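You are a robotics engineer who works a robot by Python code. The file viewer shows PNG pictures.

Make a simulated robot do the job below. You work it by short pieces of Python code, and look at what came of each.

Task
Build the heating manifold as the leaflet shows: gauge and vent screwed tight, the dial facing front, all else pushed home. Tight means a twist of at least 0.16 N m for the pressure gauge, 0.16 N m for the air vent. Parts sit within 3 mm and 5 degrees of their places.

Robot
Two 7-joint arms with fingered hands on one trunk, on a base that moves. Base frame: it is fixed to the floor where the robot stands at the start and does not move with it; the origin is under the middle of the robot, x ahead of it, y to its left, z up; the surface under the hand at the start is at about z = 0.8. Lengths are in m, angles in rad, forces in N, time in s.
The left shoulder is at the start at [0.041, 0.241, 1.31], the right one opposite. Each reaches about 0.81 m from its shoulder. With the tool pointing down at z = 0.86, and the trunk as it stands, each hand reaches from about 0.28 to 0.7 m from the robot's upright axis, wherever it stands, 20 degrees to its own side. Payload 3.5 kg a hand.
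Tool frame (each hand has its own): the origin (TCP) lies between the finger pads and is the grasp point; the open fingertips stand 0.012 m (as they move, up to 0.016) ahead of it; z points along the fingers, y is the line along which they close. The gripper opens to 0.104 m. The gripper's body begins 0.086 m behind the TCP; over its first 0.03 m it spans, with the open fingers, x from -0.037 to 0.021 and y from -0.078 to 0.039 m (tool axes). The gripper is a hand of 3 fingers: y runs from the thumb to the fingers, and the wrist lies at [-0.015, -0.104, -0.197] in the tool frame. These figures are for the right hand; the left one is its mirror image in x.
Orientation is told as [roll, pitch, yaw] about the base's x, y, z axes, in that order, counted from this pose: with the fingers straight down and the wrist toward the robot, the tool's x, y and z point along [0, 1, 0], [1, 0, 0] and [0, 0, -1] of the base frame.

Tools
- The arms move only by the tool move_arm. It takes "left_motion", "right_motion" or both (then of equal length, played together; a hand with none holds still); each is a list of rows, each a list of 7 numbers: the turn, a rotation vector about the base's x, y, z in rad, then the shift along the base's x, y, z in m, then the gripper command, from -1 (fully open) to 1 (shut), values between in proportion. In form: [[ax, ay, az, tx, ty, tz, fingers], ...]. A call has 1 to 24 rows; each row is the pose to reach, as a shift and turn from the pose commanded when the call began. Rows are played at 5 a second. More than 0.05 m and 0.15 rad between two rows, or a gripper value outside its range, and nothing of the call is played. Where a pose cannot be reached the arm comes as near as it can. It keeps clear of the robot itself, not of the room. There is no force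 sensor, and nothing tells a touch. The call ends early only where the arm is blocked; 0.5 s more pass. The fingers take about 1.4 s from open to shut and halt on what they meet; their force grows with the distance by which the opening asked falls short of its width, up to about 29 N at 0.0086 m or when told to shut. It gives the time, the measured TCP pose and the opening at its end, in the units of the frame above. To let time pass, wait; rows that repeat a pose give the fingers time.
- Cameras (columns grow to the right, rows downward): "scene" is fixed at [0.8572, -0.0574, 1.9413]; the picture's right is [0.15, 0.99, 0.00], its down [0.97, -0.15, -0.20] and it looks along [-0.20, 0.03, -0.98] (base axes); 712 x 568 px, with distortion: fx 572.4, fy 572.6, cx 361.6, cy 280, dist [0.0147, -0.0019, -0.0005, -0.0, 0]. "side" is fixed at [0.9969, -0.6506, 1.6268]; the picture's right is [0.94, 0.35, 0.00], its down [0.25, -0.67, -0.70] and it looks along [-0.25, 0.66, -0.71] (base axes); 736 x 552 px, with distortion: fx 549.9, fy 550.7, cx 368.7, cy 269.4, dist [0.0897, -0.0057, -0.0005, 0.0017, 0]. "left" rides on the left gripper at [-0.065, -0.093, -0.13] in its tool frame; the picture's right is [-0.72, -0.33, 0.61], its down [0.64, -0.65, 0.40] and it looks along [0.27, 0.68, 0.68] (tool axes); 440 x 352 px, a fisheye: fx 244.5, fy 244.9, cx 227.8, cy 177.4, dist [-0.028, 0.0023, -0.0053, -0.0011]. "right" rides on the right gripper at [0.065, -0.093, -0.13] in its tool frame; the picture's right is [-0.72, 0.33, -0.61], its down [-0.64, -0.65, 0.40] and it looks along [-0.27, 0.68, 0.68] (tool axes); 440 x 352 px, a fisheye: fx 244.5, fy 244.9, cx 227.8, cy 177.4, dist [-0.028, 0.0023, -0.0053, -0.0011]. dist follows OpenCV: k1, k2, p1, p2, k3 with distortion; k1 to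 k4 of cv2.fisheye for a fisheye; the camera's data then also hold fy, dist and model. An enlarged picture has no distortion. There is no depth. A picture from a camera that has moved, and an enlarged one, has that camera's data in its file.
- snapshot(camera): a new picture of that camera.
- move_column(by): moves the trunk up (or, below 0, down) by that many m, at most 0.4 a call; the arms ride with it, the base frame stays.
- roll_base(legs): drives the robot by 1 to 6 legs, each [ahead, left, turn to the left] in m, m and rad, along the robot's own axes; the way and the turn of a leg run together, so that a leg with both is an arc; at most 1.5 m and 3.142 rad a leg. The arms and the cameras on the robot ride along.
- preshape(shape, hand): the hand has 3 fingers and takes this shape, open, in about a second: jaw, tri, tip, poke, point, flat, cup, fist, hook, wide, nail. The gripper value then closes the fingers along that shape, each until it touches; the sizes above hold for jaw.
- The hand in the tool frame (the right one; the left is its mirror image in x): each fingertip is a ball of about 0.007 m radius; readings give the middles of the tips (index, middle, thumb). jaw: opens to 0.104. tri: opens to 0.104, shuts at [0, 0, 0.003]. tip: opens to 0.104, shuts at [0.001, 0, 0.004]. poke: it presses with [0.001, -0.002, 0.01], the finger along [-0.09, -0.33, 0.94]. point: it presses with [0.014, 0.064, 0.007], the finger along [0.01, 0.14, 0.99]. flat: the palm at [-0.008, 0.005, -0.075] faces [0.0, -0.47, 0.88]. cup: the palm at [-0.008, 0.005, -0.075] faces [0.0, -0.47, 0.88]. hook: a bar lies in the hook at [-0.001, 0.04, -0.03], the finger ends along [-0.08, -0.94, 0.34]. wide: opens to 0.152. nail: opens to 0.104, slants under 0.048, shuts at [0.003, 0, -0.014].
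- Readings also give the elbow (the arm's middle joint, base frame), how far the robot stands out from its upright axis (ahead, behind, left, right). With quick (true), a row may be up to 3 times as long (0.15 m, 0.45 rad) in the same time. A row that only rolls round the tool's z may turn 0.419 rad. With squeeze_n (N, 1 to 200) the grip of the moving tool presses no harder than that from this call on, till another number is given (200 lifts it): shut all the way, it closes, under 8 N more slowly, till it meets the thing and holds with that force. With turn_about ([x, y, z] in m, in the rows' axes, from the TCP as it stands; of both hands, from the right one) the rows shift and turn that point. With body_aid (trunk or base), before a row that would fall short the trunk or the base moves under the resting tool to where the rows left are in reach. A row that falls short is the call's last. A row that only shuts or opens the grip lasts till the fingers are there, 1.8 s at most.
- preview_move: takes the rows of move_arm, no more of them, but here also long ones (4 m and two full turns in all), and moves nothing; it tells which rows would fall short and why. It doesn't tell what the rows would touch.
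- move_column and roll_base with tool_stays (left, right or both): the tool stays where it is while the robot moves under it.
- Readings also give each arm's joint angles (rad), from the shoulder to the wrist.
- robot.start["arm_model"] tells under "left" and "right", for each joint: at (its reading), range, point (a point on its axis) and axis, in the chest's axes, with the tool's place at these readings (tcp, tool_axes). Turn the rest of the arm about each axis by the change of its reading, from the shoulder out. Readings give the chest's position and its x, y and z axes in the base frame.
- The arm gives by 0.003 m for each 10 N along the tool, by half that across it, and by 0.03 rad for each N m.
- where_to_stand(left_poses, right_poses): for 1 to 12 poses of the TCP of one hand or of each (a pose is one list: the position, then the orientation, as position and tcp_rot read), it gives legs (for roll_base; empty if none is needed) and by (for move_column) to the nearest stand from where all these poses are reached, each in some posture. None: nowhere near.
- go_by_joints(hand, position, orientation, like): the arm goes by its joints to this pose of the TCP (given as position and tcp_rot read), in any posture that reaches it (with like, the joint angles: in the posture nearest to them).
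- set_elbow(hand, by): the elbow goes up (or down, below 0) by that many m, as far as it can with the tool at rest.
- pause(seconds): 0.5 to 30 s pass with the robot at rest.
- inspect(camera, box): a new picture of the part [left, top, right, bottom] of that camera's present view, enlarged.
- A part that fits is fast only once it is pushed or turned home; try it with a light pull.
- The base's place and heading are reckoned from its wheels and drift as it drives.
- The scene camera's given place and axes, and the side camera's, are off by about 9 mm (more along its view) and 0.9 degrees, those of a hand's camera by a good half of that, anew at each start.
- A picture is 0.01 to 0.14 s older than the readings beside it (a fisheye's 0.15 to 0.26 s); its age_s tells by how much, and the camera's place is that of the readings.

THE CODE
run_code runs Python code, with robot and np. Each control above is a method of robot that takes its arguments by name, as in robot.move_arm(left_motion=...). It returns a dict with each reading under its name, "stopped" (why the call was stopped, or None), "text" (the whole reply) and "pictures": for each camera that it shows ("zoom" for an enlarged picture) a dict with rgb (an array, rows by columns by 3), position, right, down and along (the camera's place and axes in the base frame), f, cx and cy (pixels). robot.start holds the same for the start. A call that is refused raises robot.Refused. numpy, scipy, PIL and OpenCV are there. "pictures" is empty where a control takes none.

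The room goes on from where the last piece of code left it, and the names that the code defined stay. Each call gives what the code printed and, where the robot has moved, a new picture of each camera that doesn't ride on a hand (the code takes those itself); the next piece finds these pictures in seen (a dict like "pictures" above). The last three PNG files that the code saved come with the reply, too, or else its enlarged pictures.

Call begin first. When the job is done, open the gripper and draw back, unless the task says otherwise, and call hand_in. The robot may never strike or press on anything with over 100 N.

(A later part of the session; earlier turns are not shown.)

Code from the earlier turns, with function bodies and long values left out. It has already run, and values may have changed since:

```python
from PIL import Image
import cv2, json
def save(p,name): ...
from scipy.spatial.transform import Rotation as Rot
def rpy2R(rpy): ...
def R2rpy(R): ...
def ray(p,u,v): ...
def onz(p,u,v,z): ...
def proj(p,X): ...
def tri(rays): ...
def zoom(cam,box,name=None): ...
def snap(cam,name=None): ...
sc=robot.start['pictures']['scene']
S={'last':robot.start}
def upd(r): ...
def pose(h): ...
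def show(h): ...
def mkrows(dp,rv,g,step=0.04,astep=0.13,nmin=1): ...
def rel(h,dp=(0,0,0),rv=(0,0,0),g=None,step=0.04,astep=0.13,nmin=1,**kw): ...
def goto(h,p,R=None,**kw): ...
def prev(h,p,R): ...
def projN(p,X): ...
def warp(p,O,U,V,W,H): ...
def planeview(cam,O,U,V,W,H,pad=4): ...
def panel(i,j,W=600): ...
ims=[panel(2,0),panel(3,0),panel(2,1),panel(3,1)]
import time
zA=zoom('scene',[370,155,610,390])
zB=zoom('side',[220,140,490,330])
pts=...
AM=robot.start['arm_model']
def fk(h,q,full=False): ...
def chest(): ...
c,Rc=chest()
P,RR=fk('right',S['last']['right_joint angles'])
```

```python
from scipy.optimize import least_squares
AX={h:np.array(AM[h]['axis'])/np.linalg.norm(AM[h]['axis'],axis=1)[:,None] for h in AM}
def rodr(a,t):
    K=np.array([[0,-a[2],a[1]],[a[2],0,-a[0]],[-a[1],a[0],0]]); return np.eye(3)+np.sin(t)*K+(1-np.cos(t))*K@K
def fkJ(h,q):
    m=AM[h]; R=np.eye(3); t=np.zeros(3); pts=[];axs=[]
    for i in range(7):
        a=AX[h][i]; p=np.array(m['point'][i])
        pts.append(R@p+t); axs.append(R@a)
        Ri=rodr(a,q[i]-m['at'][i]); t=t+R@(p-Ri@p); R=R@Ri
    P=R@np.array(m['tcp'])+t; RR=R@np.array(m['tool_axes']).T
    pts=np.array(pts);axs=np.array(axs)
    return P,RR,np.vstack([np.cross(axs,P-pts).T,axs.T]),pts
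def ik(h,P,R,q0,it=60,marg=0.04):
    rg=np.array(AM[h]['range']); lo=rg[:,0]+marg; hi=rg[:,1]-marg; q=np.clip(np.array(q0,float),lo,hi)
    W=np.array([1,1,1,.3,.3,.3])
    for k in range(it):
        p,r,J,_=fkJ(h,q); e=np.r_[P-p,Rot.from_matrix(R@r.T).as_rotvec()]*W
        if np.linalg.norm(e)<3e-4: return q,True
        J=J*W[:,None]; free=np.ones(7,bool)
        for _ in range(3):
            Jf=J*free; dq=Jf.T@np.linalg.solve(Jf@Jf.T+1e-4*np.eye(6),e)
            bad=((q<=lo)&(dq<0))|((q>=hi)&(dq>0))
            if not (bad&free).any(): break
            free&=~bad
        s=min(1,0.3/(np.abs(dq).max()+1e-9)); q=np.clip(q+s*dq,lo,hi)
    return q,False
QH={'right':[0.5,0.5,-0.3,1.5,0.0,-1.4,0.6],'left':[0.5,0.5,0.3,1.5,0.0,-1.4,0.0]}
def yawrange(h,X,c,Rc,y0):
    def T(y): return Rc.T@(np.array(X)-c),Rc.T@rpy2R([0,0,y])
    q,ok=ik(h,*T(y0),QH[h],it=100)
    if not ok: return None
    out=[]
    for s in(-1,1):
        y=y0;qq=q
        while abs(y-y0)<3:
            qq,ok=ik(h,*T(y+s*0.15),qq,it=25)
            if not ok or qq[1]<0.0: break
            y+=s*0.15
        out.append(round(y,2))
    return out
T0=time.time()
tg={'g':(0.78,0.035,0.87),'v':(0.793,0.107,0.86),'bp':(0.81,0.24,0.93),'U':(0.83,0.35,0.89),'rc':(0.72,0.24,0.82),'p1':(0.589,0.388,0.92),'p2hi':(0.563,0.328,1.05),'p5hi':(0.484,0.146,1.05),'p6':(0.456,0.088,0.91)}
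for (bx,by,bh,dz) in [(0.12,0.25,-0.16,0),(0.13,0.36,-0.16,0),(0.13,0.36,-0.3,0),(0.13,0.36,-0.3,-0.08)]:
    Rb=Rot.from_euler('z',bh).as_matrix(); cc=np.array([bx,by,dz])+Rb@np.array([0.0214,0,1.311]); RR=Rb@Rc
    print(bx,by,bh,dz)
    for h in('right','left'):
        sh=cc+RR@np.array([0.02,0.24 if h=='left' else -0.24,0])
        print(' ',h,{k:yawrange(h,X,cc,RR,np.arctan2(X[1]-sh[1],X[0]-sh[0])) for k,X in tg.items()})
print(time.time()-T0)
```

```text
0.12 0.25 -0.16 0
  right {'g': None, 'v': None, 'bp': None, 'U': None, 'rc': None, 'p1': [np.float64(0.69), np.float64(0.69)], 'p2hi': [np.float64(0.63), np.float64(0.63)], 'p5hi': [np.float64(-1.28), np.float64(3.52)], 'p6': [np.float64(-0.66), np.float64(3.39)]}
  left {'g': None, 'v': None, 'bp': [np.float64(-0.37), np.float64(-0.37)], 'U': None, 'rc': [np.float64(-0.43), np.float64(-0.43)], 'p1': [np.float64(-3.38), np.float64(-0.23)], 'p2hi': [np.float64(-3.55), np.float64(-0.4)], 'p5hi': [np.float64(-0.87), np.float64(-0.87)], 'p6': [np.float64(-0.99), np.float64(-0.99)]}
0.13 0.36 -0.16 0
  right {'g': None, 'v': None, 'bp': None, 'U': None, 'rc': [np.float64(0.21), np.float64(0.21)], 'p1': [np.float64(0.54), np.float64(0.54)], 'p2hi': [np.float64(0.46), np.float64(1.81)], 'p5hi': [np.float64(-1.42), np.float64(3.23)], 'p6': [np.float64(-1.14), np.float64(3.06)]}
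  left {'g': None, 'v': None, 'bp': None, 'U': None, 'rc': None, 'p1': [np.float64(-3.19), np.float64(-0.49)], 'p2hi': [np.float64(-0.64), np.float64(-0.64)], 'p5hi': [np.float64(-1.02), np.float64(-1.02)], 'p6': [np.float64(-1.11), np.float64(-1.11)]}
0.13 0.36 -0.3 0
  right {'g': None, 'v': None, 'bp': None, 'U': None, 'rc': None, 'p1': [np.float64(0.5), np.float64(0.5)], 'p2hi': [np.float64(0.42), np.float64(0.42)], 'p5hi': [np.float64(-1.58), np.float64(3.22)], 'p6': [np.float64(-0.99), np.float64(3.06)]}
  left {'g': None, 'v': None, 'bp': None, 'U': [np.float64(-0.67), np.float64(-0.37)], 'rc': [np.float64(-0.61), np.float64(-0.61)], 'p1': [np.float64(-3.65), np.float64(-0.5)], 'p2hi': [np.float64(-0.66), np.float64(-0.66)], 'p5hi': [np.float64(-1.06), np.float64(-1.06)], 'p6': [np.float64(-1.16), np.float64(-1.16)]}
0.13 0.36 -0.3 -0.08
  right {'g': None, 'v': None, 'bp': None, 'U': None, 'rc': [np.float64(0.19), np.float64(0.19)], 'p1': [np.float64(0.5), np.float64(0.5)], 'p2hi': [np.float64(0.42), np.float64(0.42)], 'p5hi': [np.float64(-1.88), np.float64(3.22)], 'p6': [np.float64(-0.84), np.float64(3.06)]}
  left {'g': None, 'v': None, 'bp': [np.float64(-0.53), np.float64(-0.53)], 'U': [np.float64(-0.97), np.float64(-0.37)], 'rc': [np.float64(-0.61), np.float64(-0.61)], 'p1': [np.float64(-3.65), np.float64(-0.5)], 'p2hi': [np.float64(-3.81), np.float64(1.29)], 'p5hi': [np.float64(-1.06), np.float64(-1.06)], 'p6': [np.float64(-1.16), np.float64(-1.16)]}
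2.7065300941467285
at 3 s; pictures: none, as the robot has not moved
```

```python
r=upd(robot.move_column(by=-0.06)); print(r['text'])
r=upd(robot.move_column(by=-0.06)); print(r['text'])
```

```text
t: 4.3
left_position: [0.3617, 0.3535, 1.0117]
left_tcp_rot: [-0.001, -0.002, 0.0]
left_grip_width: 0.1039
left_shape: jaw
left_fingertips: [[-0.0061, 0.0586, 0.0035], [0.0112, 0.059, 0.0028], [0.0004, -0.0593, 0.0012]]
left_joint angles: [-0.154, 0.97, 0.368, 2.48, 0.869, -1.517, 0.555]
left_elbow: [0.0406, 0.4964, 1.0882]
right_position: [0.3897, -0.4005, 0.9813]
right_tcp_rot: [-0.004, -0.201, -0.749]
right_grip_width: 0.1037
right_shape: jaw
right_fingertips: [[0.0061, 0.0582, 0.0028], [-0.011, 0.0591, 0.0035], [-0.0002, -0.0593, 0.0021]]
right_joint angles: [0.061, 0.34, 0.175, 2.443, -0.171, -1.78, 0.602]
right_elbow: [0.0731, -0.3478, 0.9676]
trunk travel left (down, up): [-0.345, 0.409]
robot x, y, heading: [0.0019, -0.0011, -0.001]
stands out: [0.448, 0.24, 0.573, 0.463]
chest position: [0.0337, -0.0002, 1.2516]
chest axes: [[0.9956, 0.0, -0.0936], [0.0, 1.0, 0.0001], [0.0936, -0.0001, 0.9956]]
t: 5.6
left_position: [0.3635, 0.3534, 0.9456]
left_tcp_rot: [0.0, 0.014, 0.0]
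left_grip_width: 0.1039
left_shape: jaw
left_fingertips: [[-0.0061, 0.0586, 0.0035], [0.0112, 0.059, 0.0028], [0.0004, -0.0593, 0.0012]]
left_joint angles: [-0.175, 0.953, 0.424, 2.513, 0.874, -1.525, 0.545]
left_elbow: [0.0471, 0.4929, 1.0224]
right_position: [0.3896, -0.4005, 0.9216]
right_tcp_rot: [-0.003, -0.201, -0.749]
right_grip_width: 0.1037
right_shape: jaw
right_fingertips: [[0.0061, 0.0582, 0.0028], [-0.011, 0.0591, 0.0035], [-0.0002, -0.0593, 0.0021]]
right_joint angles: [0.122, 0.08, 0.305, 2.498, -0.276, -1.723, 0.321]
right_elbow: [0.092, -0.2714, 0.8906]
trunk travel left (down, up): [-0.285, 0.469]
robot x, y, heading: [0.0018, -0.0011, -0.001]
stands out: [0.448, 0.24, 0.571, 0.463]
chest position: [0.0499, -0.0002, 1.1911]
chest axes: [[0.9903, 0.0, -0.1388], [0.0, 1.0, 0.0001], [0.1388, -0.0001, 0.9903]]
at 6 s; pictures: scene, side
```

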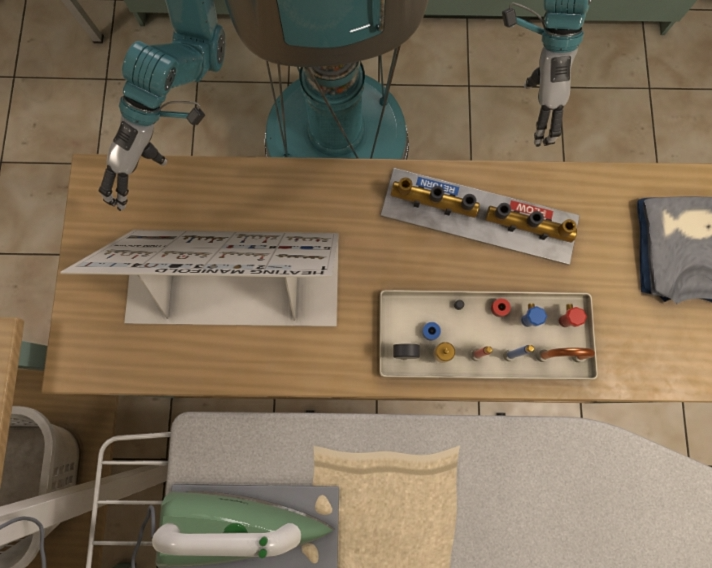

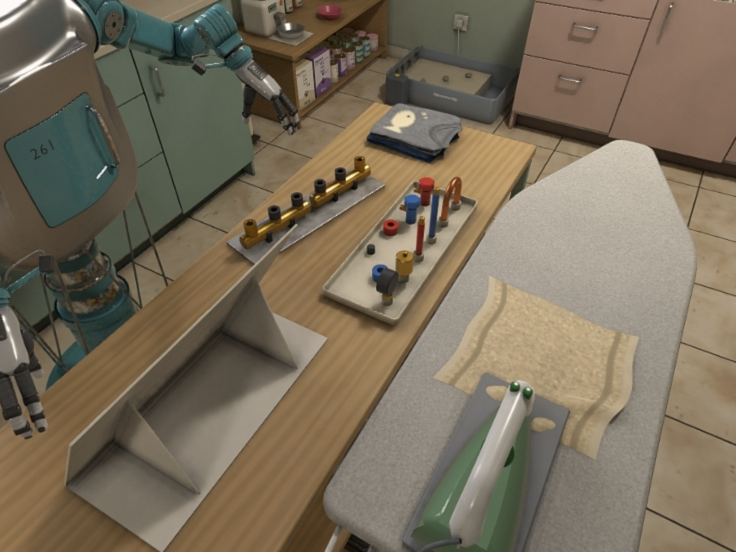

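```python
r=upd(robot.move_column(by=0.14)); show('right'); show('left')
r=goto('right',[0.42,-0.24,1.09],[0,0,-0.1]); show('right'); print(r['right_elbow'])
r=upd(robot.roll_base(legs=[[0,0,-0.16],[0,0.5,0]])); print(r['text'])
```

```text
right t 7.8 pos [0.3891, -0.3998, 1.0601] rot [-0.005, -0.198, -0.747] w 0.1037 j [0.176, -0.091, 0.361, 2.386, -0.384, -1.634, 0.145] stop None
left t 7.8 pos [0.3651, 0.3528, 1.085] rot [0.0, 0.016, 0.0] w 0.1039 j [-0.098, 0.997, 0.25, 2.407, 0.855, -1.503, 0.562] stop None
right t 9.5 pos [0.4219, -0.2406, 1.0915] rot [-0.002, 0.0, -0.101] w 0.1036 j [0.394, 0.272, -0.127, 2.335, 0.175, -2.004, 0.358] stop None
[0.162, -0.3182, 1.0663]
t: 12.9
left_position: [0.4897, 0.7802, 1.0848]
left_tcp_rot: [0.0, 0.016, -0.155]
left_grip_width: 0.1039
left_shape: jaw
left_fingertips: [[-0.0061, 0.0586, 0.0035], [0.0112, 0.059, 0.0028], [0.0004, -0.0593, 0.0012]]
left_joint angles: [-0.098, 0.997, 0.251, 2.407, 0.857, -1.503, 0.562]
left_elbow: [0.1929, 0.9681, 1.17]
right_position: [0.4538, 0.1829, 1.0923]
right_tcp_rot: [0.0, 0.0, -0.256]
right_grip_width: 0.1036
right_shape: jaw
right_fingertips: [[0.0061, 0.0582, 0.0028], [-0.011, 0.0591, 0.0035], [-0.0002, -0.0593, 0.0021]]
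right_joint angles: [0.394, 0.272, -0.124, 2.337, 0.176, -2.004, 0.358]
right_elbow: [0.1847, 0.1474, 1.0639]
trunk travel left (down, up): [-0.425, 0.329]
robot x, y, heading: [0.0743, 0.4859, -0.156]
stands out: [0.497, 0.24, 0.577, 0.376]
chest position: [0.0921, 0.4849, 1.331]
chest axes: [[0.9867, -0.155, -0.0492], [0.1551, 0.9879, -0.0013], [0.0489, -0.0063, 0.9988]]
at 13 s; pictures: scene, side
```

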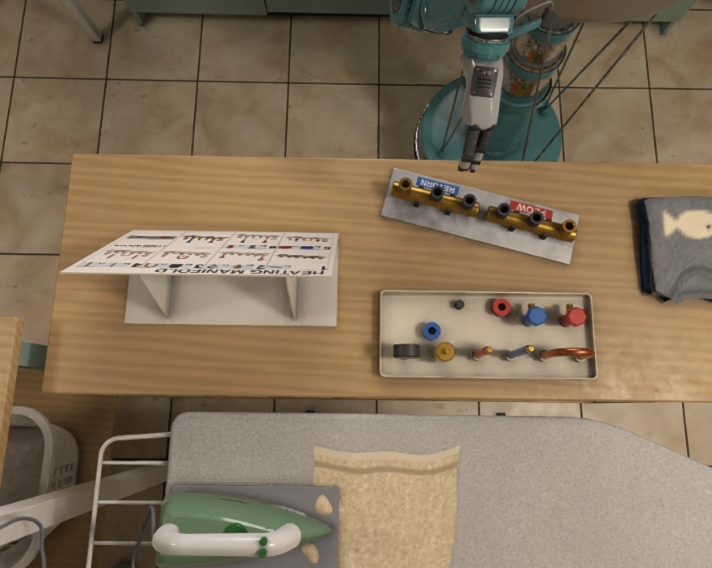

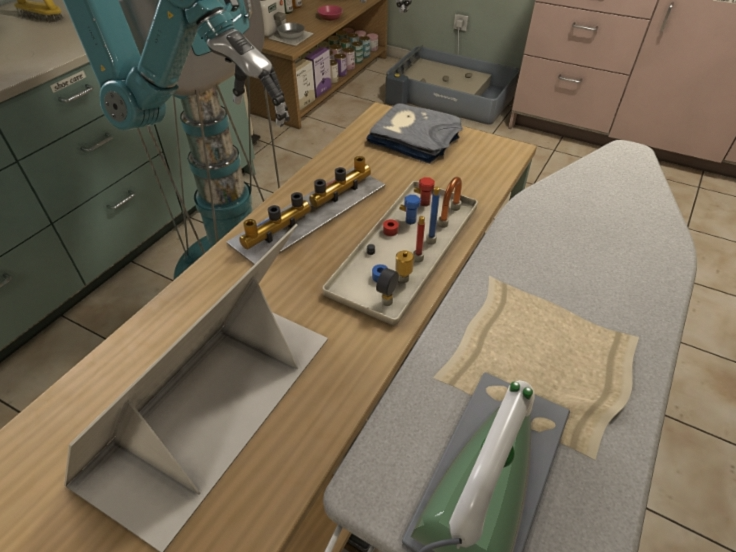

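```python
p=snap('left'); q=snap('right')
Image.fromarray(np.hstack([p['rgb'],q['rgb']])).resize((1760,704),Image.BICUBIC).save('a.png')
z=zoom('left',[230,160,440,352],'b.png')
```

```text
at 13 s; pictures: a.png, b.png
```

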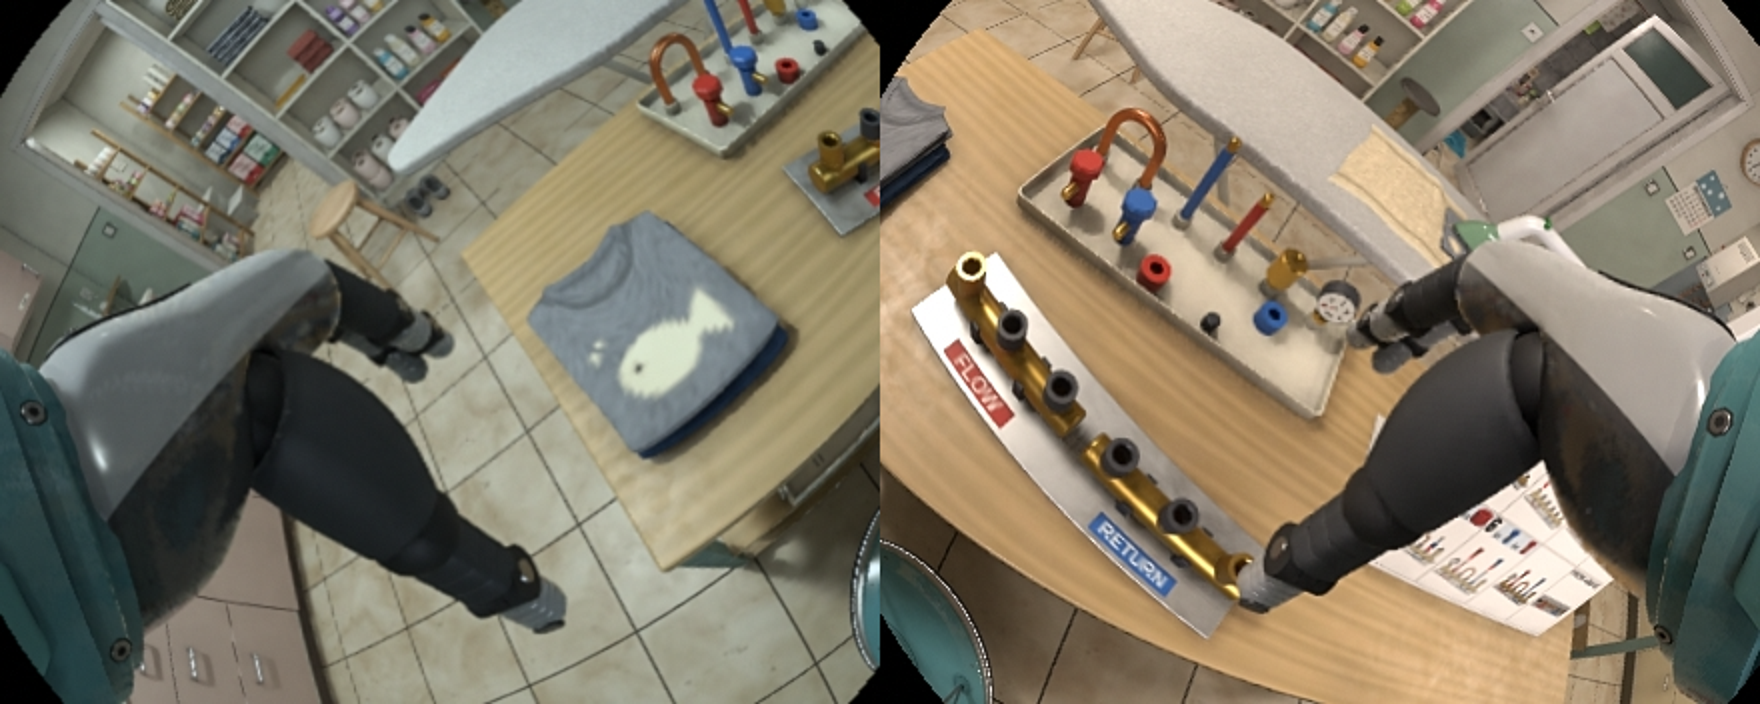

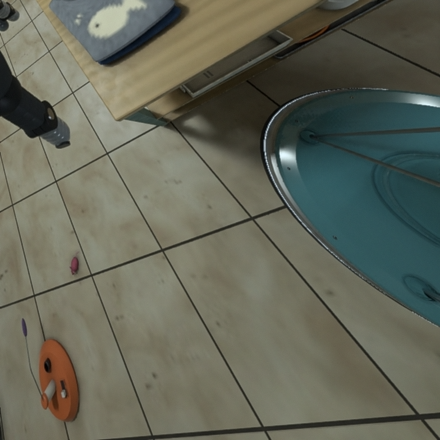

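```python
for u,v in [(0,228),(60,284),(130,332)]: print(onz(q,u,v,0.8))
for u,v in [(333,285),(400,231),(439,196)]: print(onz(p,u,v,0.8))
r=upd(robot.roll_base(legs=[[0.08,0,0]])); print(r['text'])
```

```text
[0.4153 0.4088 0.8   ]
[0.3828 0.2753 0.8   ]
[0.3451 0.1408 0.8   ]
[0.4602 0.8013 0.8   ]
[0.4396 0.6601 0.8   ]
[0.419  0.5689 0.8   ]
t: 13.8
left_position: [0.5748, 0.7651, 1.084]
left_tcp_rot: [0.001, 0.018, -0.155]
left_grip_width: 0.1039
left_shape: jaw
left_fingertips: [[-0.0061, 0.0586, 0.0035], [0.0112, 0.059, 0.0028], [0.0004, -0.0593, 0.0012]]
left_joint angles: [-0.096, 0.998, 0.25, 2.407, 0.857, -1.504, 0.564]
left_elbow: [0.2755, 0.9581, 1.1724]
right_position: [0.5388, 0.1694, 1.0911]
right_tcp_rot: [0.002, 0.001, -0.257]
right_grip_width: 0.1036
right_shape: jaw
right_fingertips: [[0.0061, 0.0582, 0.0028], [-0.011, 0.0591, 0.0035], [-0.0002, -0.0593, 0.0021]]
right_joint angles: [0.396, 0.271, -0.122, 2.335, 0.178, -2.005, 0.358]
right_elbow: [0.2695, 0.1332, 1.0657]
trunk travel left (down, up): [-0.425, 0.329]
robot x, y, heading: [0.1584, 0.472, -0.16]
stands out: [0.5, 0.24, 0.576, 0.376]
chest position: [0.1772, 0.4694, 1.3316]
chest axes: [[0.9865, -0.1549, -0.0525], [0.1551, 0.9879, -0.0004], [0.0519, -0.0078, 0.9986]]
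at 14 s; pictures: scene, side
```

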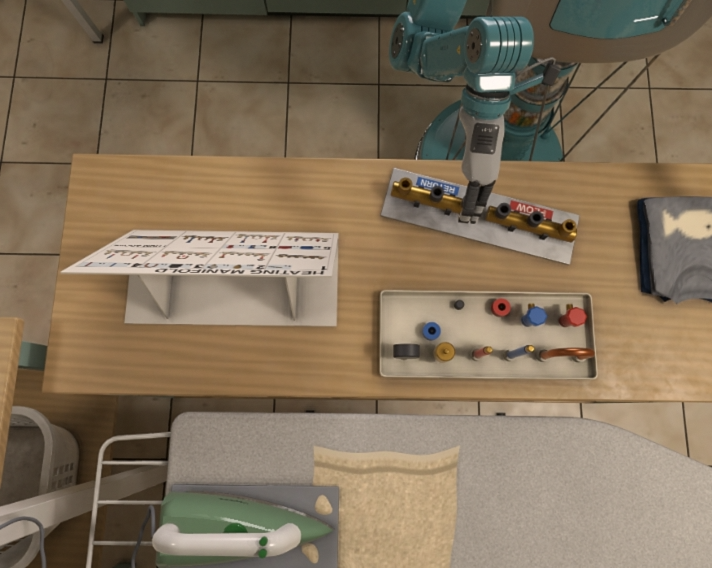

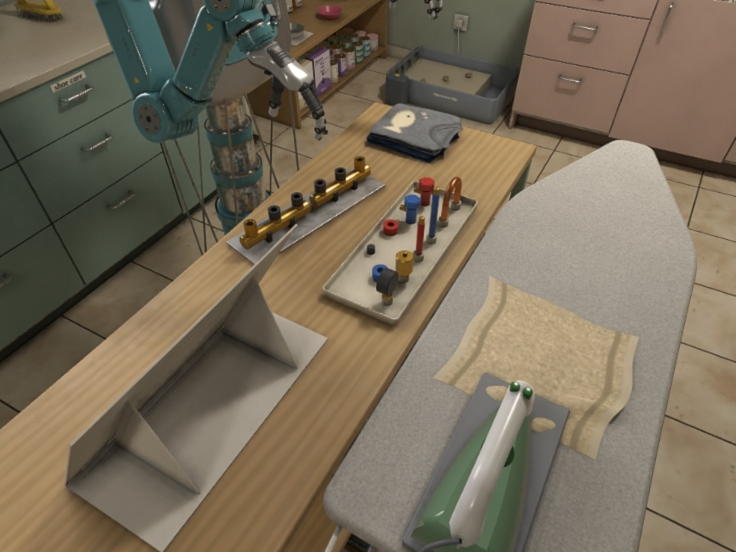

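```python
r=upd(robot.set_elbow(hand='right',by=0.08)); print(r['right_elbow']); show('right')
r=upd(robot.move_column(by=-0.10)); print(r['right_elbow'],r['left_elbow'],r['chest position']); show('right'); show('left')
F={'p6':[0.4557,0.088,0.87],'p5':[0.4844,0.146,0.87],'p4':[0.5098,0.2059,0.87],'p3':[0.5374,0.2682,0.87],'p2':[0.563,0.3276,0.87],'p1':[0.5891,0.3877,0.87],
'vent':[0.7932,0.1074,0.875],'rp':[0.8037,0.1768,0.9172],'bp':[0.8137,0.2418,0.9462],'rv':[0.764,0.3638,0.8653],'bv':[0.7522,0.2904,0.8661],'rc':[0.721,0.2388,0.8247],'bc':[0.7468,0.0949,0.8272],'cap':[0.7033,0.1588,0.821]}
F={k:np.array(v) for k,v in F.items()}
def zat(cam,X,half=None,base=None,size=None):
    if base is None: base=snap(cam)
    uv=projN(base,np.array(X)); hh,ww=base['rgb'].shape[:2]
    if half is None:
        half=37 if cam in('left','right') else 60
        if size is not None:
            half=max(half,size/2/np.linalg.norm(np.array(X)-base['position'])*base['f'])
    if not(3<uv[0]<ww-3 and 3<uv[1]<hh-3): return None
    half=min(half,hh/2-1)
    cx=np.clip(uv[0],half,ww-half);cy=np.clip(uv[1],half,hh-half)
    return zoom(cam,[round(cx-half),round(cy-half),round(cx+half),round(cy+half)])
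def ortho(p,X,half=0.03,n=300):
    O=np.array(X)+np.array([half,half,0]); return warp(p,O,np.array([0,-2*half,0]),np.array([-2*half,0,0]),n,n)
def sheet(ims,cols,name,labels=None):
    h,w=ims[0].shape[:2]; rows=(len(ims)+cols-1)//cols
    out=np.zeros((rows*h,cols*w,3),np.uint8)
    for i,im in enumerate(ims):
        im=np.ascontiguousarray(im).copy()
        if im.shape[:2]!=(h,w): im=cv2.resize(im,(w,h))
        if labels: cv2.putText(im,str(labels[i]),(3,14),cv2.FONT_HERSHEY_SIMPLEX,0.5,(255,255,0),1)
        out[(i//cols)*h:(i//cols+1)*h,(i%cols)*w:(i%cols+1)*w]=im
    Image.fromarray(out).save(name)
T0=time.time()
b=snap('right','a.png'); ims=[];lab=[]
for k,X in F.items():
    z=zat('right',X,base=b)
    if z is not None: ims.append(ortho(z,X,0.035,240)); lab.append(k)
sheet(ims,5,'b.png',lab); print(time.time()-T0, {k:v for k,v in z.items() if k!='rgb'},z['rgb'].shape)
```

```text
[0.2589, 0.0169, 1.138]
right t 15.1 pos [0.5352, 0.1701, 1.0912] rot [0.002, -0.001, -0.257] w 0.1036 j [0.555, 0.74, -0.464, 2.337, 0.536, -1.819, 0.878] stop None
[0.2704, 0.0282, 1.0189] [0.2783, 0.9572, 1.0719] [0.1939, 0.4658, 1.2309]
right t 16.9 pos [0.535, 0.1699, 0.9935] rot [0.003, -0.003, -0.256] w 0.1036 j [0.52, 0.668, -0.356, 2.419, 0.485, -1.906, 0.81] stop None
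left t 16.9 pos [0.5705, 0.7659, 0.9875] rot [0.002, 0.016, -0.156] w 0.1039 j [-0.157, 0.988, 0.365, 2.475, 0.874, -1.506, 0.565] stop None
18.036633491516113 {'position': array([0.4613, 0.2567, 1.1235]), 'right': array([ 0.1309, -0.7798,  0.6122]), 'down': array([-0.7944, -0.4519, -0.4059]), 'along': array([ 0.5931, -0.4332, -0.6786]), 'f': 1354.0, 'cx': 499.8, 'cy': 311.3, 'age_s': 0.169} (440, 440, 3)
at 17 s; pictures: scene, side, a.png, b.png
```

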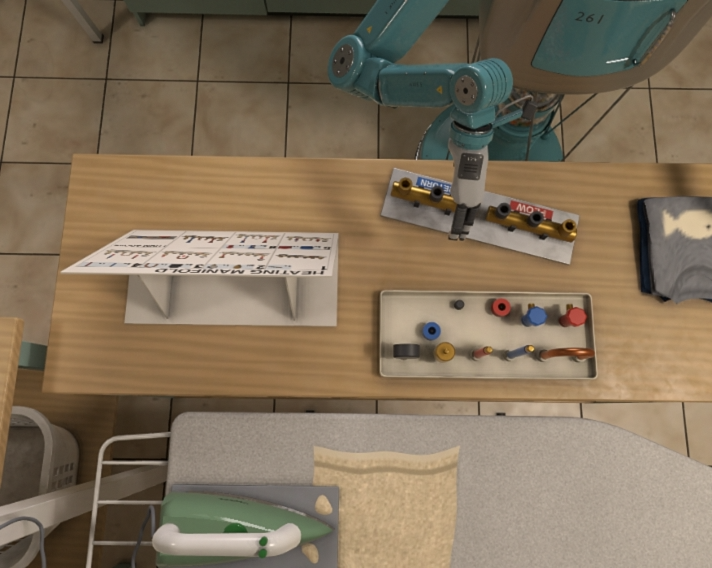

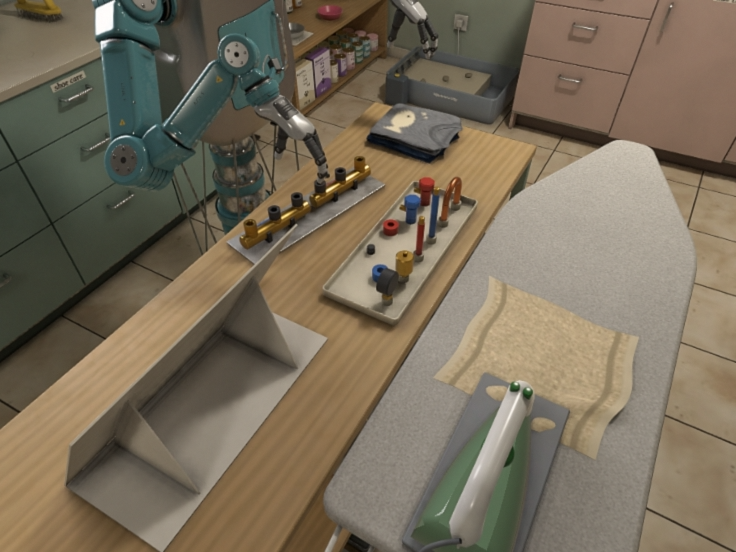

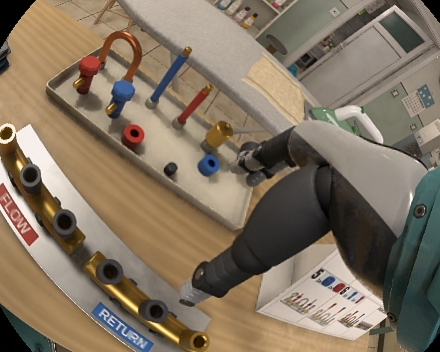

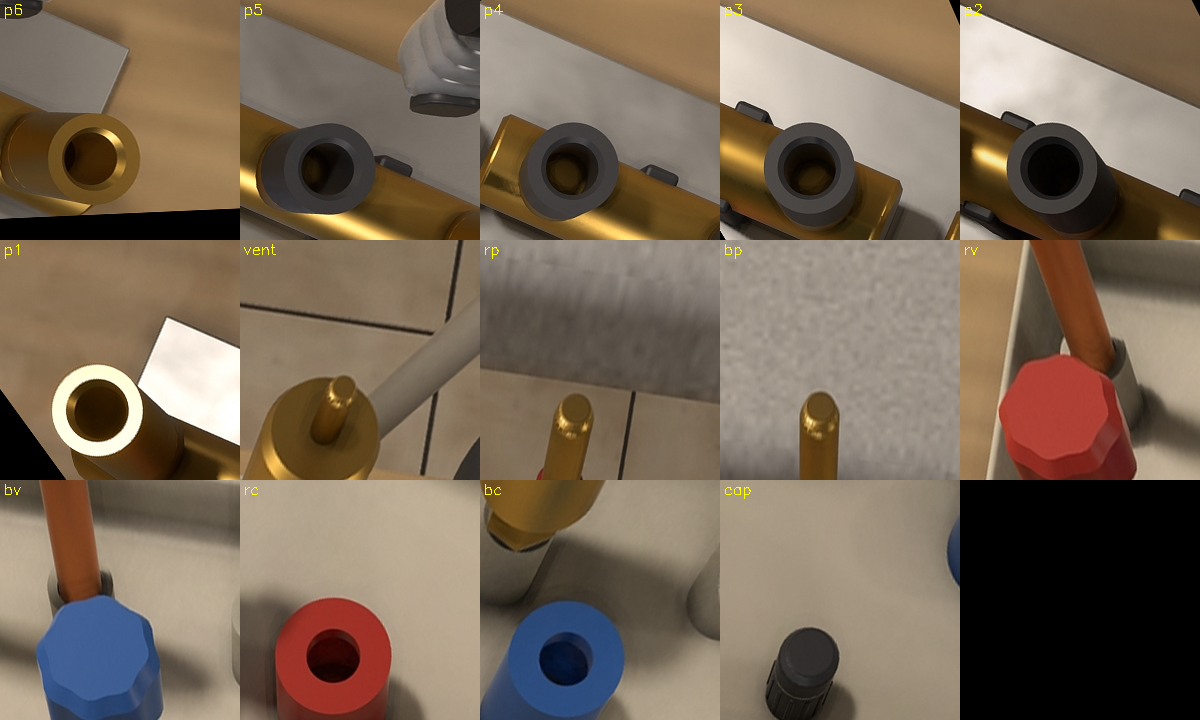

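```python
from scipy.ndimage import map_coordinates, gaussian_filter
def ringfit(im,half,radii,search=0.02,guess=(0,0)):
    n=im.shape[0]; s=2*half/n
    f=np.stack([gaussian_filter(np.sqrt(im[...,c].astype(float)+5),1.0) for c in range(3)],-1)
    gy,gx=np.gradient(f,axis=0),np.gradient(f,axis=1)
    th=np.linspace(0,2*np.pi,72,endpoint=False); ct,st=np.cos(th),np.sin(th)
    m=int(search/s); g0=np.array([n/2-guess[1]/s,n/2-guess[0]/s])
    xs=np.arange(max(0,int(g0[0])-m),min(n,int(g0[0])+m+1)); ys=np.arange(max(0,int(g0[1])-m),min(n,int(g0[1])+m+1))
    sc_=np.zeros((len(ys),len(xs)))
    for c_,s_ in zip(ct,st):
        rad=np.minimum(np.linalg.norm(gx*c_+gy*s_,axis=-1),0.6); tan=np.minimum(np.linalg.norm(-gx*s_+gy*c_,axis=-1),0.6)
        e=np.sqrt(np.maximum(rad-tan,0))
        for r in radii:
            yy=np.clip(np.round(ys+r/s*s_).astype(int),0,n-1);xx=np.clip(np.round(xs+r/s*c_).astype(int),0,n-1)
            sc_+=e[np.ix_(yy,xx)]
    iy,ix=np.unravel_index(np.argmax(gaussian_filter(sc_,0.7)),sc_.shape); c=np.array([xs[ix],ys[iy]],float)
    rr=np.array(radii)/s
    for it,wd in enumerate([0.0009/s,0.0006/s]):
        P=[];I=[];Wt=[]
        for j,r in enumerate(rr):
            d=np.linspace(-wd,wd,25)
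            X=c[0]+(r+d)[None]*ct[:,None];Y=c[1]+(r+d)[None]*st[:,None]
            g=np.sqrt(sum((map_coordinates(gx[...,k],[Y,X],order=1)*ct[:,None]+map_coordinates(gy[...,k],[Y,X],order=1)*st[:,None])**2 for k in range(3)))
            k=g.argmax(1)
            for a in range(len(th)):
                if 0<k[a]<24 and g[a,k[a]]>0.08: P.append([X[a,k[a]],Y[a,k[a]]]);I.append(j);Wt.append(min(g[a,k[a]],0.4))
        P=np.array(P);I=np.array(I);Wt=np.array(Wt)
        if len(P)<20: return None
        o=least_squares(lambda x:np.r_[(np.linalg.norm(P-x[:2],axis=1)-x[2:][I])*Wt/0.4,0.1*(x[2:]-rr)],np.r_[c,rr],loss='soft_l1',f_scale=0.4)
        c=o.x[:2];rr=o.x[2:]
    res=np.abs(np.linalg.norm(P-c,axis=1)-rr[I]); q=(res<0.00025/s).sum()/(72*len(radii))
    return dict(d=np.array([(n/2-c[1])*s,(n/2-c[0])*s,0]),r=rr*s,q=q,c=c,rr=rr)
RAD={**{f'p{i}':[0.0088,0.013] for i in range(1,7)},'rc':[0.0077,0.0168],'bc':[0.0077,0.0168]}
def measure(z,X,radii,half=0.03,n=300,search=0.015):
    im=ortho(z,X,half,n); o=ringfit(im,half,radii,search)
    if o is None: return None,im,None
    im=im.copy()
    for r in o['rr']: cv2.circle(im,(int(o['c'][0]*16),int(o['c'][1]*16)),int(r*16),(0,255,0),1,cv2.LINE_AA,4)
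    return np.array(X)+o['d'],im,o
OBS=[]; VID=[0]
for k in F: F[k]=F[k]+np.array([-0.013,0.007,0])
def collect(cam,keys,name,corr=None,search=0.012):
    b=snap(cam); ims=[];lab=[]; VID[0]+=1
    for k in keys:
        z=zat(cam,F[k],base=corr(b,cam) if corr else b)
        if z is None: continue
        zz=corr(z,cam) if corr else z
        X,im,o=measure(zz,F[k],RAD[k],search=search)
        if X is None: continue
        OBS.append(dict(cam=cam,view=VID[0],key=k,uv=projN(zz,X),p=z,q=o['q']))
        ims.append(im);lab.append(f"{len(OBS)-1} {k} q{o['q']:.2f}")
        print(len(OBS)-1,k,X,o['r'],round(o['q'],2))
    if name and ims: sheet(ims,4,name,lab)
    return ims,lab
KEYS=['p1','p2','p3','p4','p5','p6','rc','bc']
_=collect('right',KEYS,'a.png')
```

```text
0 p1 [0.5745 0.3944 0.87  ] [0.0091 0.0133] 1.0
1 p2 [0.549 0.336 0.87 ] [0.0092 0.0133] 0.94
2 p3 [0.5235 0.2773 0.87  ] [0.0092 0.0133] 0.99
3 p4 [0.4964 0.2135 0.87  ] [0.0086 0.013 ] 0.41
4 p5 [0.4703 0.1549 0.87  ] [0.0082 0.0134] 0.63
5 p6 [0.4444 0.0956 0.87  ] [0.0093 0.0134] 0.84
6 rc [0.7049 0.2468 0.8247] [0.0078 0.017 ] 0.99
7 bc [0.7298 0.105  0.8272] [0.0078 0.0169] 0.99
at 17 s; pictures: a.png
```

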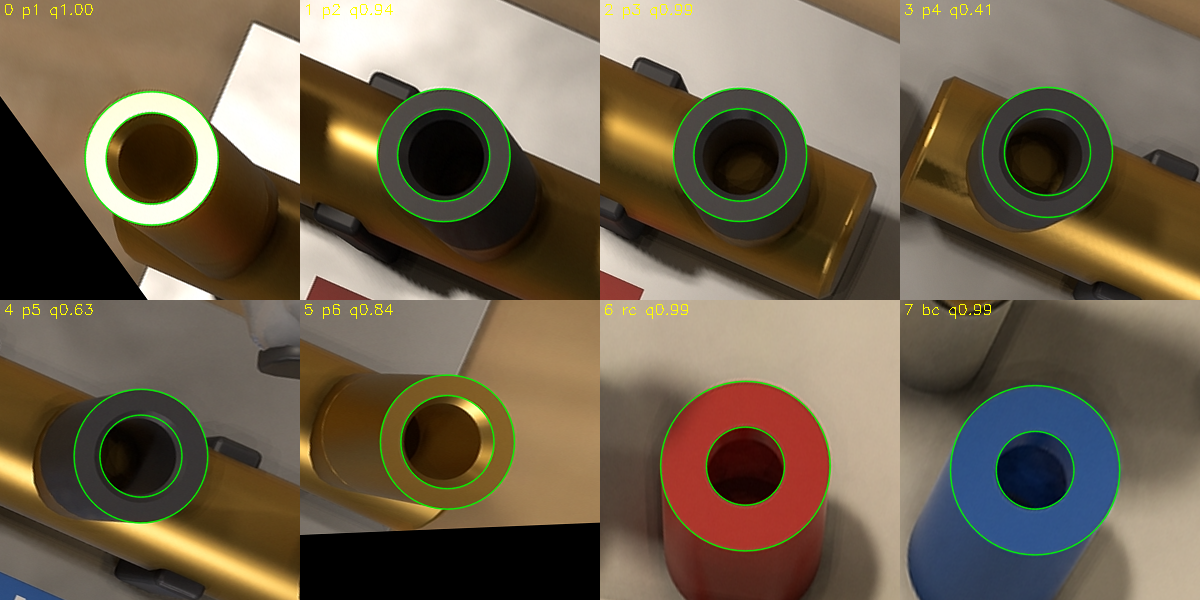

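```python
for i in range(1,7): RAD[f'p{i}']=[0.0092,0.0133]
RAD['rc']=RAD['bc']=[0.0078,0.017]
OBS.clear()
allims=[];alllab=[]
def addv(cam,keys=KEYS,**kw):
    a,b=collect(cam,keys,None,**kw); allims.extend([cv2.resize(x,(150,150),interpolation=cv2.INTER_AREA) for x in a]); alllab.extend(b)
addv('right')
for P,rp in [([0.62,0.30,1.0],[0,0,0.2]),([0.56,0.33,0.97],[0,0,0.9]),([0.70,0.17,1.02],[0,0,0.0]),([0.52,0.10,0.97],[0,0,0.3])]:
    t=prev('right',P,rp); print(t.split('\n')[0])
    r=goto('right',P,rp); show('right'); print(r['right_elbow'])
    addv('right')
sheet(allims,8,'a.png',alllab)
```

```text
0 p1 [0.5745 0.3944 0.87  ] [0.0091 0.0133] 1.0
1 p2 [0.5491 0.336  0.87  ] [0.0092 0.0133] 0.98
2 p3 [0.5235 0.2773 0.87  ] [0.0092 0.0133] 0.98
3 p4 [0.4959 0.214  0.87  ] [0.0093 0.0133] 0.95
4 p5 [0.4702 0.1549 0.87  ] [0.0093 0.0134] 0.9
5 p6 [0.4444 0.0956 0.87  ] [0.0093 0.0134] 0.84
6 rc [0.7049 0.2468 0.8247] [0.0078 0.017 ] 0.99
7 bc [0.7298 0.105  0.8272] [0.0078 0.0169] 0.99
every row is in reach
right t 18.2 pos [0.6204, 0.3003, 0.9993] rot [-0.002, 0.0, 0.196] w 0.1036 j [0.829, 0.37, -0.649, 2.065, 0.527, -1.749, 0.531] stop None
[0.3674, 0.1027, 1.028]
8 p1 [0.5775 0.3992 0.87  ] [0.0092 0.0133] 0.97
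9 p2 [0.5519 0.3408 0.87  ] [0.0092 0.0132] 0.97
10 p3 [0.5264 0.2825 0.87  ] [0.0092 0.0132] 0.93
11 rc [0.7076 0.252  0.8247] [0.0078 0.0169] 0.95
12 bc [0.7321 0.1113 0.8272] [0.0078 0.0169] 0.97
every row is in reach
right t 20.0 pos [0.5607, 0.3283, 0.969] rot [-0.002, 0.002, 0.9] w 0.1036 j [0.74, 0.499, -0.649, 2.114, 0.96, -1.532, -0.028] stop None
[0.337, 0.0713, 1.0213]
13 p1 [0.5767 0.4047 0.87  ] [0.0093 0.0135] 0.99
14 p2 [0.5505 0.3455 0.87  ] [0.0093 0.0134] 0.93
15 p3 [0.5245 0.2865 0.87  ] [0.0093 0.0134] 0.97
16 rc [0.7073 0.2559 0.8247] [0.0079 0.0171] 0.97
every row is in reach
right t 21.8 pos [0.7015, 0.1703, 1.0204] rot [0.011, 0.007, 0.005] w 0.1036 j [0.967, 0.494, -0.508, 1.7, 0.63, -1.606, 0.389] stop None
[0.3754, 0.0639, 1.0678]
17 p3 [0.5318 0.2783 0.87  ] [0.0092 0.0133] 0.97
18 rc [0.7125 0.2443 0.8247] [0.0078 0.0169] 0.93
19 bc [0.7355 0.102  0.8272] [0.0078 0.0169] 0.83
every row is in reach
right t 23.5 pos [0.5176, 0.1008, 0.9708] rot [-0.008, -0.014, 0.294] w 0.1036 j [0.14, 0.991, 0.04, 2.255, 1.045, -1.326, 0.131] stop None
[0.1714, -0.0298, 1.0677]
20 p1 [0.576  0.3947 0.87  ] [0.0091 0.0133] 1.0
21 p2 [0.5504 0.3363 0.87  ] [0.0091 0.0133] 0.94
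22 p3 [0.5249 0.2778 0.87  ] [0.0091 0.0133] 0.91
23 p4 [0.4973 0.2147 0.87  ] [0.0092 0.0133] 0.99
24 p5 [0.4718 0.1562 0.87  ] [0.0092 0.0132] 0.97
25 p6 [0.4462 0.0977 0.87  ] [0.0092 0.0133] 0.94
26 rc [0.7059 0.2476 0.8247] [0.0078 0.0169] 0.99
27 bc [0.7296 0.1058 0.8272] [0.0078 0.0169] 0.76
at 23 s; pictures: scene, side, a.png
```

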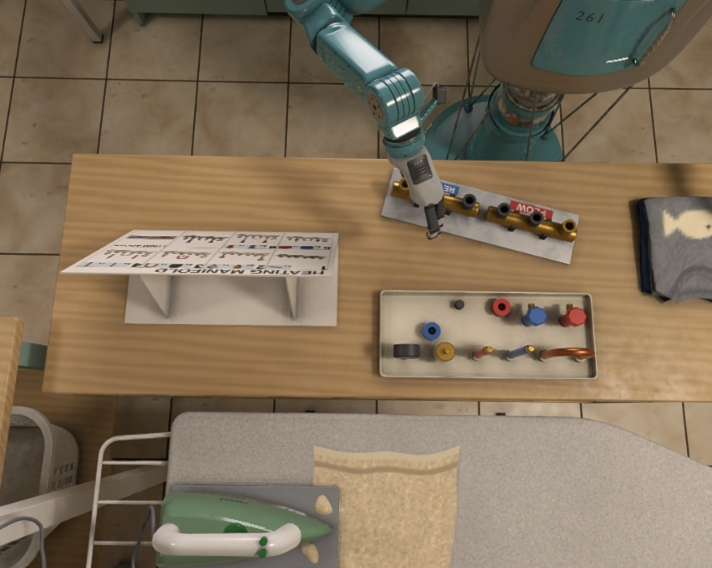

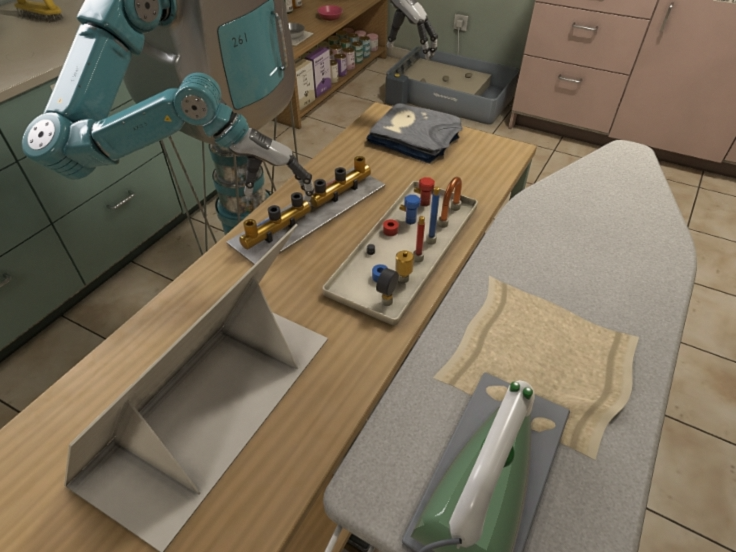

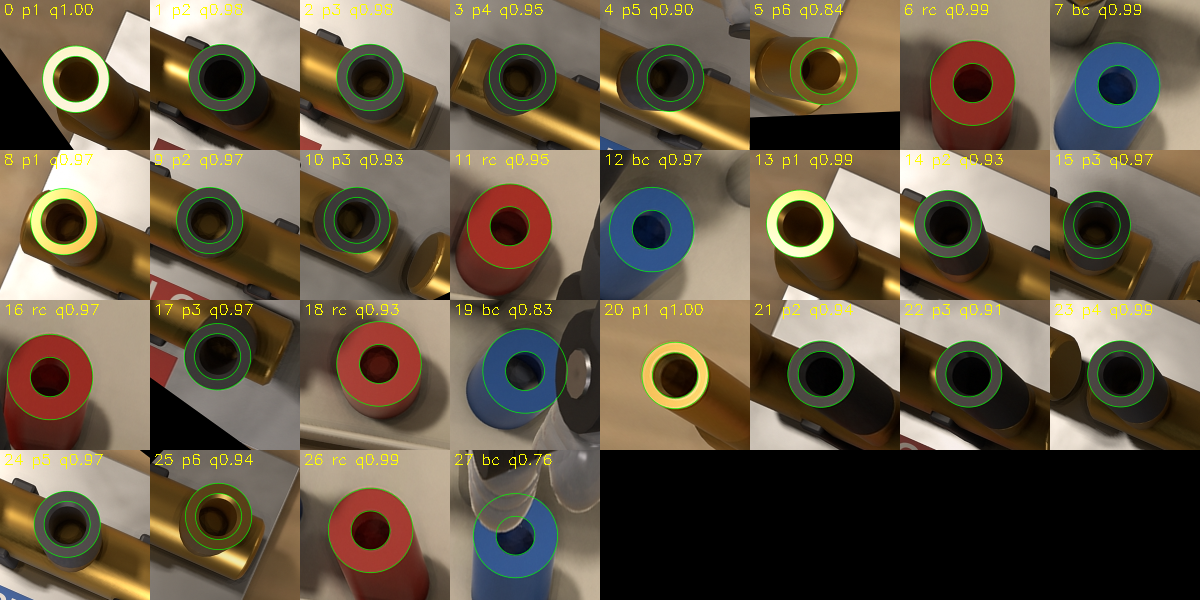

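```python
allims=[];alllab=[]
for P,rp in [([0.52,0.20,0.95],[0,0,1.4]),([0.66,0.20,1.0],[0,0,-0.6]),([0.54,0.12,0.94],[0,0,-0.7])]:
    t=prev('right',P,rp); print(t.split('\n')[0])
    if 'every row' not in t: continue
    r=goto('right',P,rp); show('right'); print(r['right_elbow'])
    addv('right')
r=goto('right',[0.42,0.0,1.0],[0,0,-0.3]); show('right'); print(r['right_elbow'])
addv('right')
sheet(allims,8,'a.png',alllab)
```

```text
every row is in reach
right t 25.7 pos [0.5197, 0.2, 0.9486] rot [-0.002, 0.004, 1.404] w 0.1036 j [0.618, 0.805, -0.429, 1.95, 1.506, -1.559, -0.838] stop None
[0.2705, -0.0005, 1.0514]
28 p1 [0.571  0.4051 0.87  ] [0.0093 0.0135] 1.0
29 p2 [0.5455 0.3452 0.87  ] [0.0093 0.0134] 0.94
30 p3 [0.5202 0.2857 0.87  ] [0.0092 0.0134] 0.88
31 p4 [0.4929 0.2219 0.87  ] [0.0092 0.0133] 0.9
32 p5 [0.4678 0.163  0.87  ] [0.0092 0.0132] 0.97
33 p6 [0.4427 0.1044 0.87  ] [0.0092 0.0132] 0.85
34 rc [0.7025 0.2581 0.8247] [0.0081 0.0173] 0.37
every row is in reach
right t 29.3 pos [0.6605, 0.2002, 1.0008] rot [0.007, 0.003, -0.603] w 0.1036 j [0.881, 0.339, -0.599, 1.874, 0.175, -1.969, 0.976] stop None
[0.381, 0.1068, 1.0381]
35 rc [0.7087 0.2446 0.8247] [0.0078 0.0169] 0.88
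36 bc [0.7328 0.1031 0.8272] [0.0078 0.0169] 0.97
every row is in reach
right t 30.6 pos [0.5395, 0.1203, 0.9416] rot [-0.007, -0.001, -0.698] w 0.1036 j [0.414, 0.648, -0.393, 2.292, 0.195, -1.925, 1.065] stop None
[0.2487, 0.0412, 1.0015]
37 p3 [0.5212 0.2731 0.87  ] [0.0092 0.0132] 0.92
38 p4 [0.4937 0.2102 0.87  ] [0.0092 0.0133] 0.83
39 p5 [0.4681 0.1514 0.87  ] [0.0093 0.0133] 0.92
40 p6 [0.4424 0.0923 0.87  ] [0.0093 0.0133] 0.92
41 rc [0.7011 0.2429 0.8247] [0.0077 0.0168] 0.98
42 bc [0.7262 0.1022 0.8272] [0.0077 0.0168] 0.97
right t 32.1 pos [0.4202, -0.0008, 0.9985] rot [0.001, -0.005, -0.294] w 0.1036 j [-0.405, 0.859, 0.784, 2.44, 0.965, -1.511, 0.4] stop None
[0.0704, -0.001, 1.0611]
43 p3 [0.5189 0.2686 0.87  ] [0.009  0.0131] 0.88
44 p4 [0.4926 0.2061 0.87  ] [0.0091 0.0132] 0.87
45 p5 [0.468  0.1478 0.87  ] [0.0092 0.0132] 0.92
46 p6 [0.4433 0.089  0.87  ] [0.0092 0.0133] 0.99
47 rc [0.6992 0.2399 0.8247] [0.0076 0.0167] 0.95
48 bc [0.7259 0.0989 0.8272] [0.0077 0.0168] 0.97
at 32 s; pictures: scene, side, a.png
```

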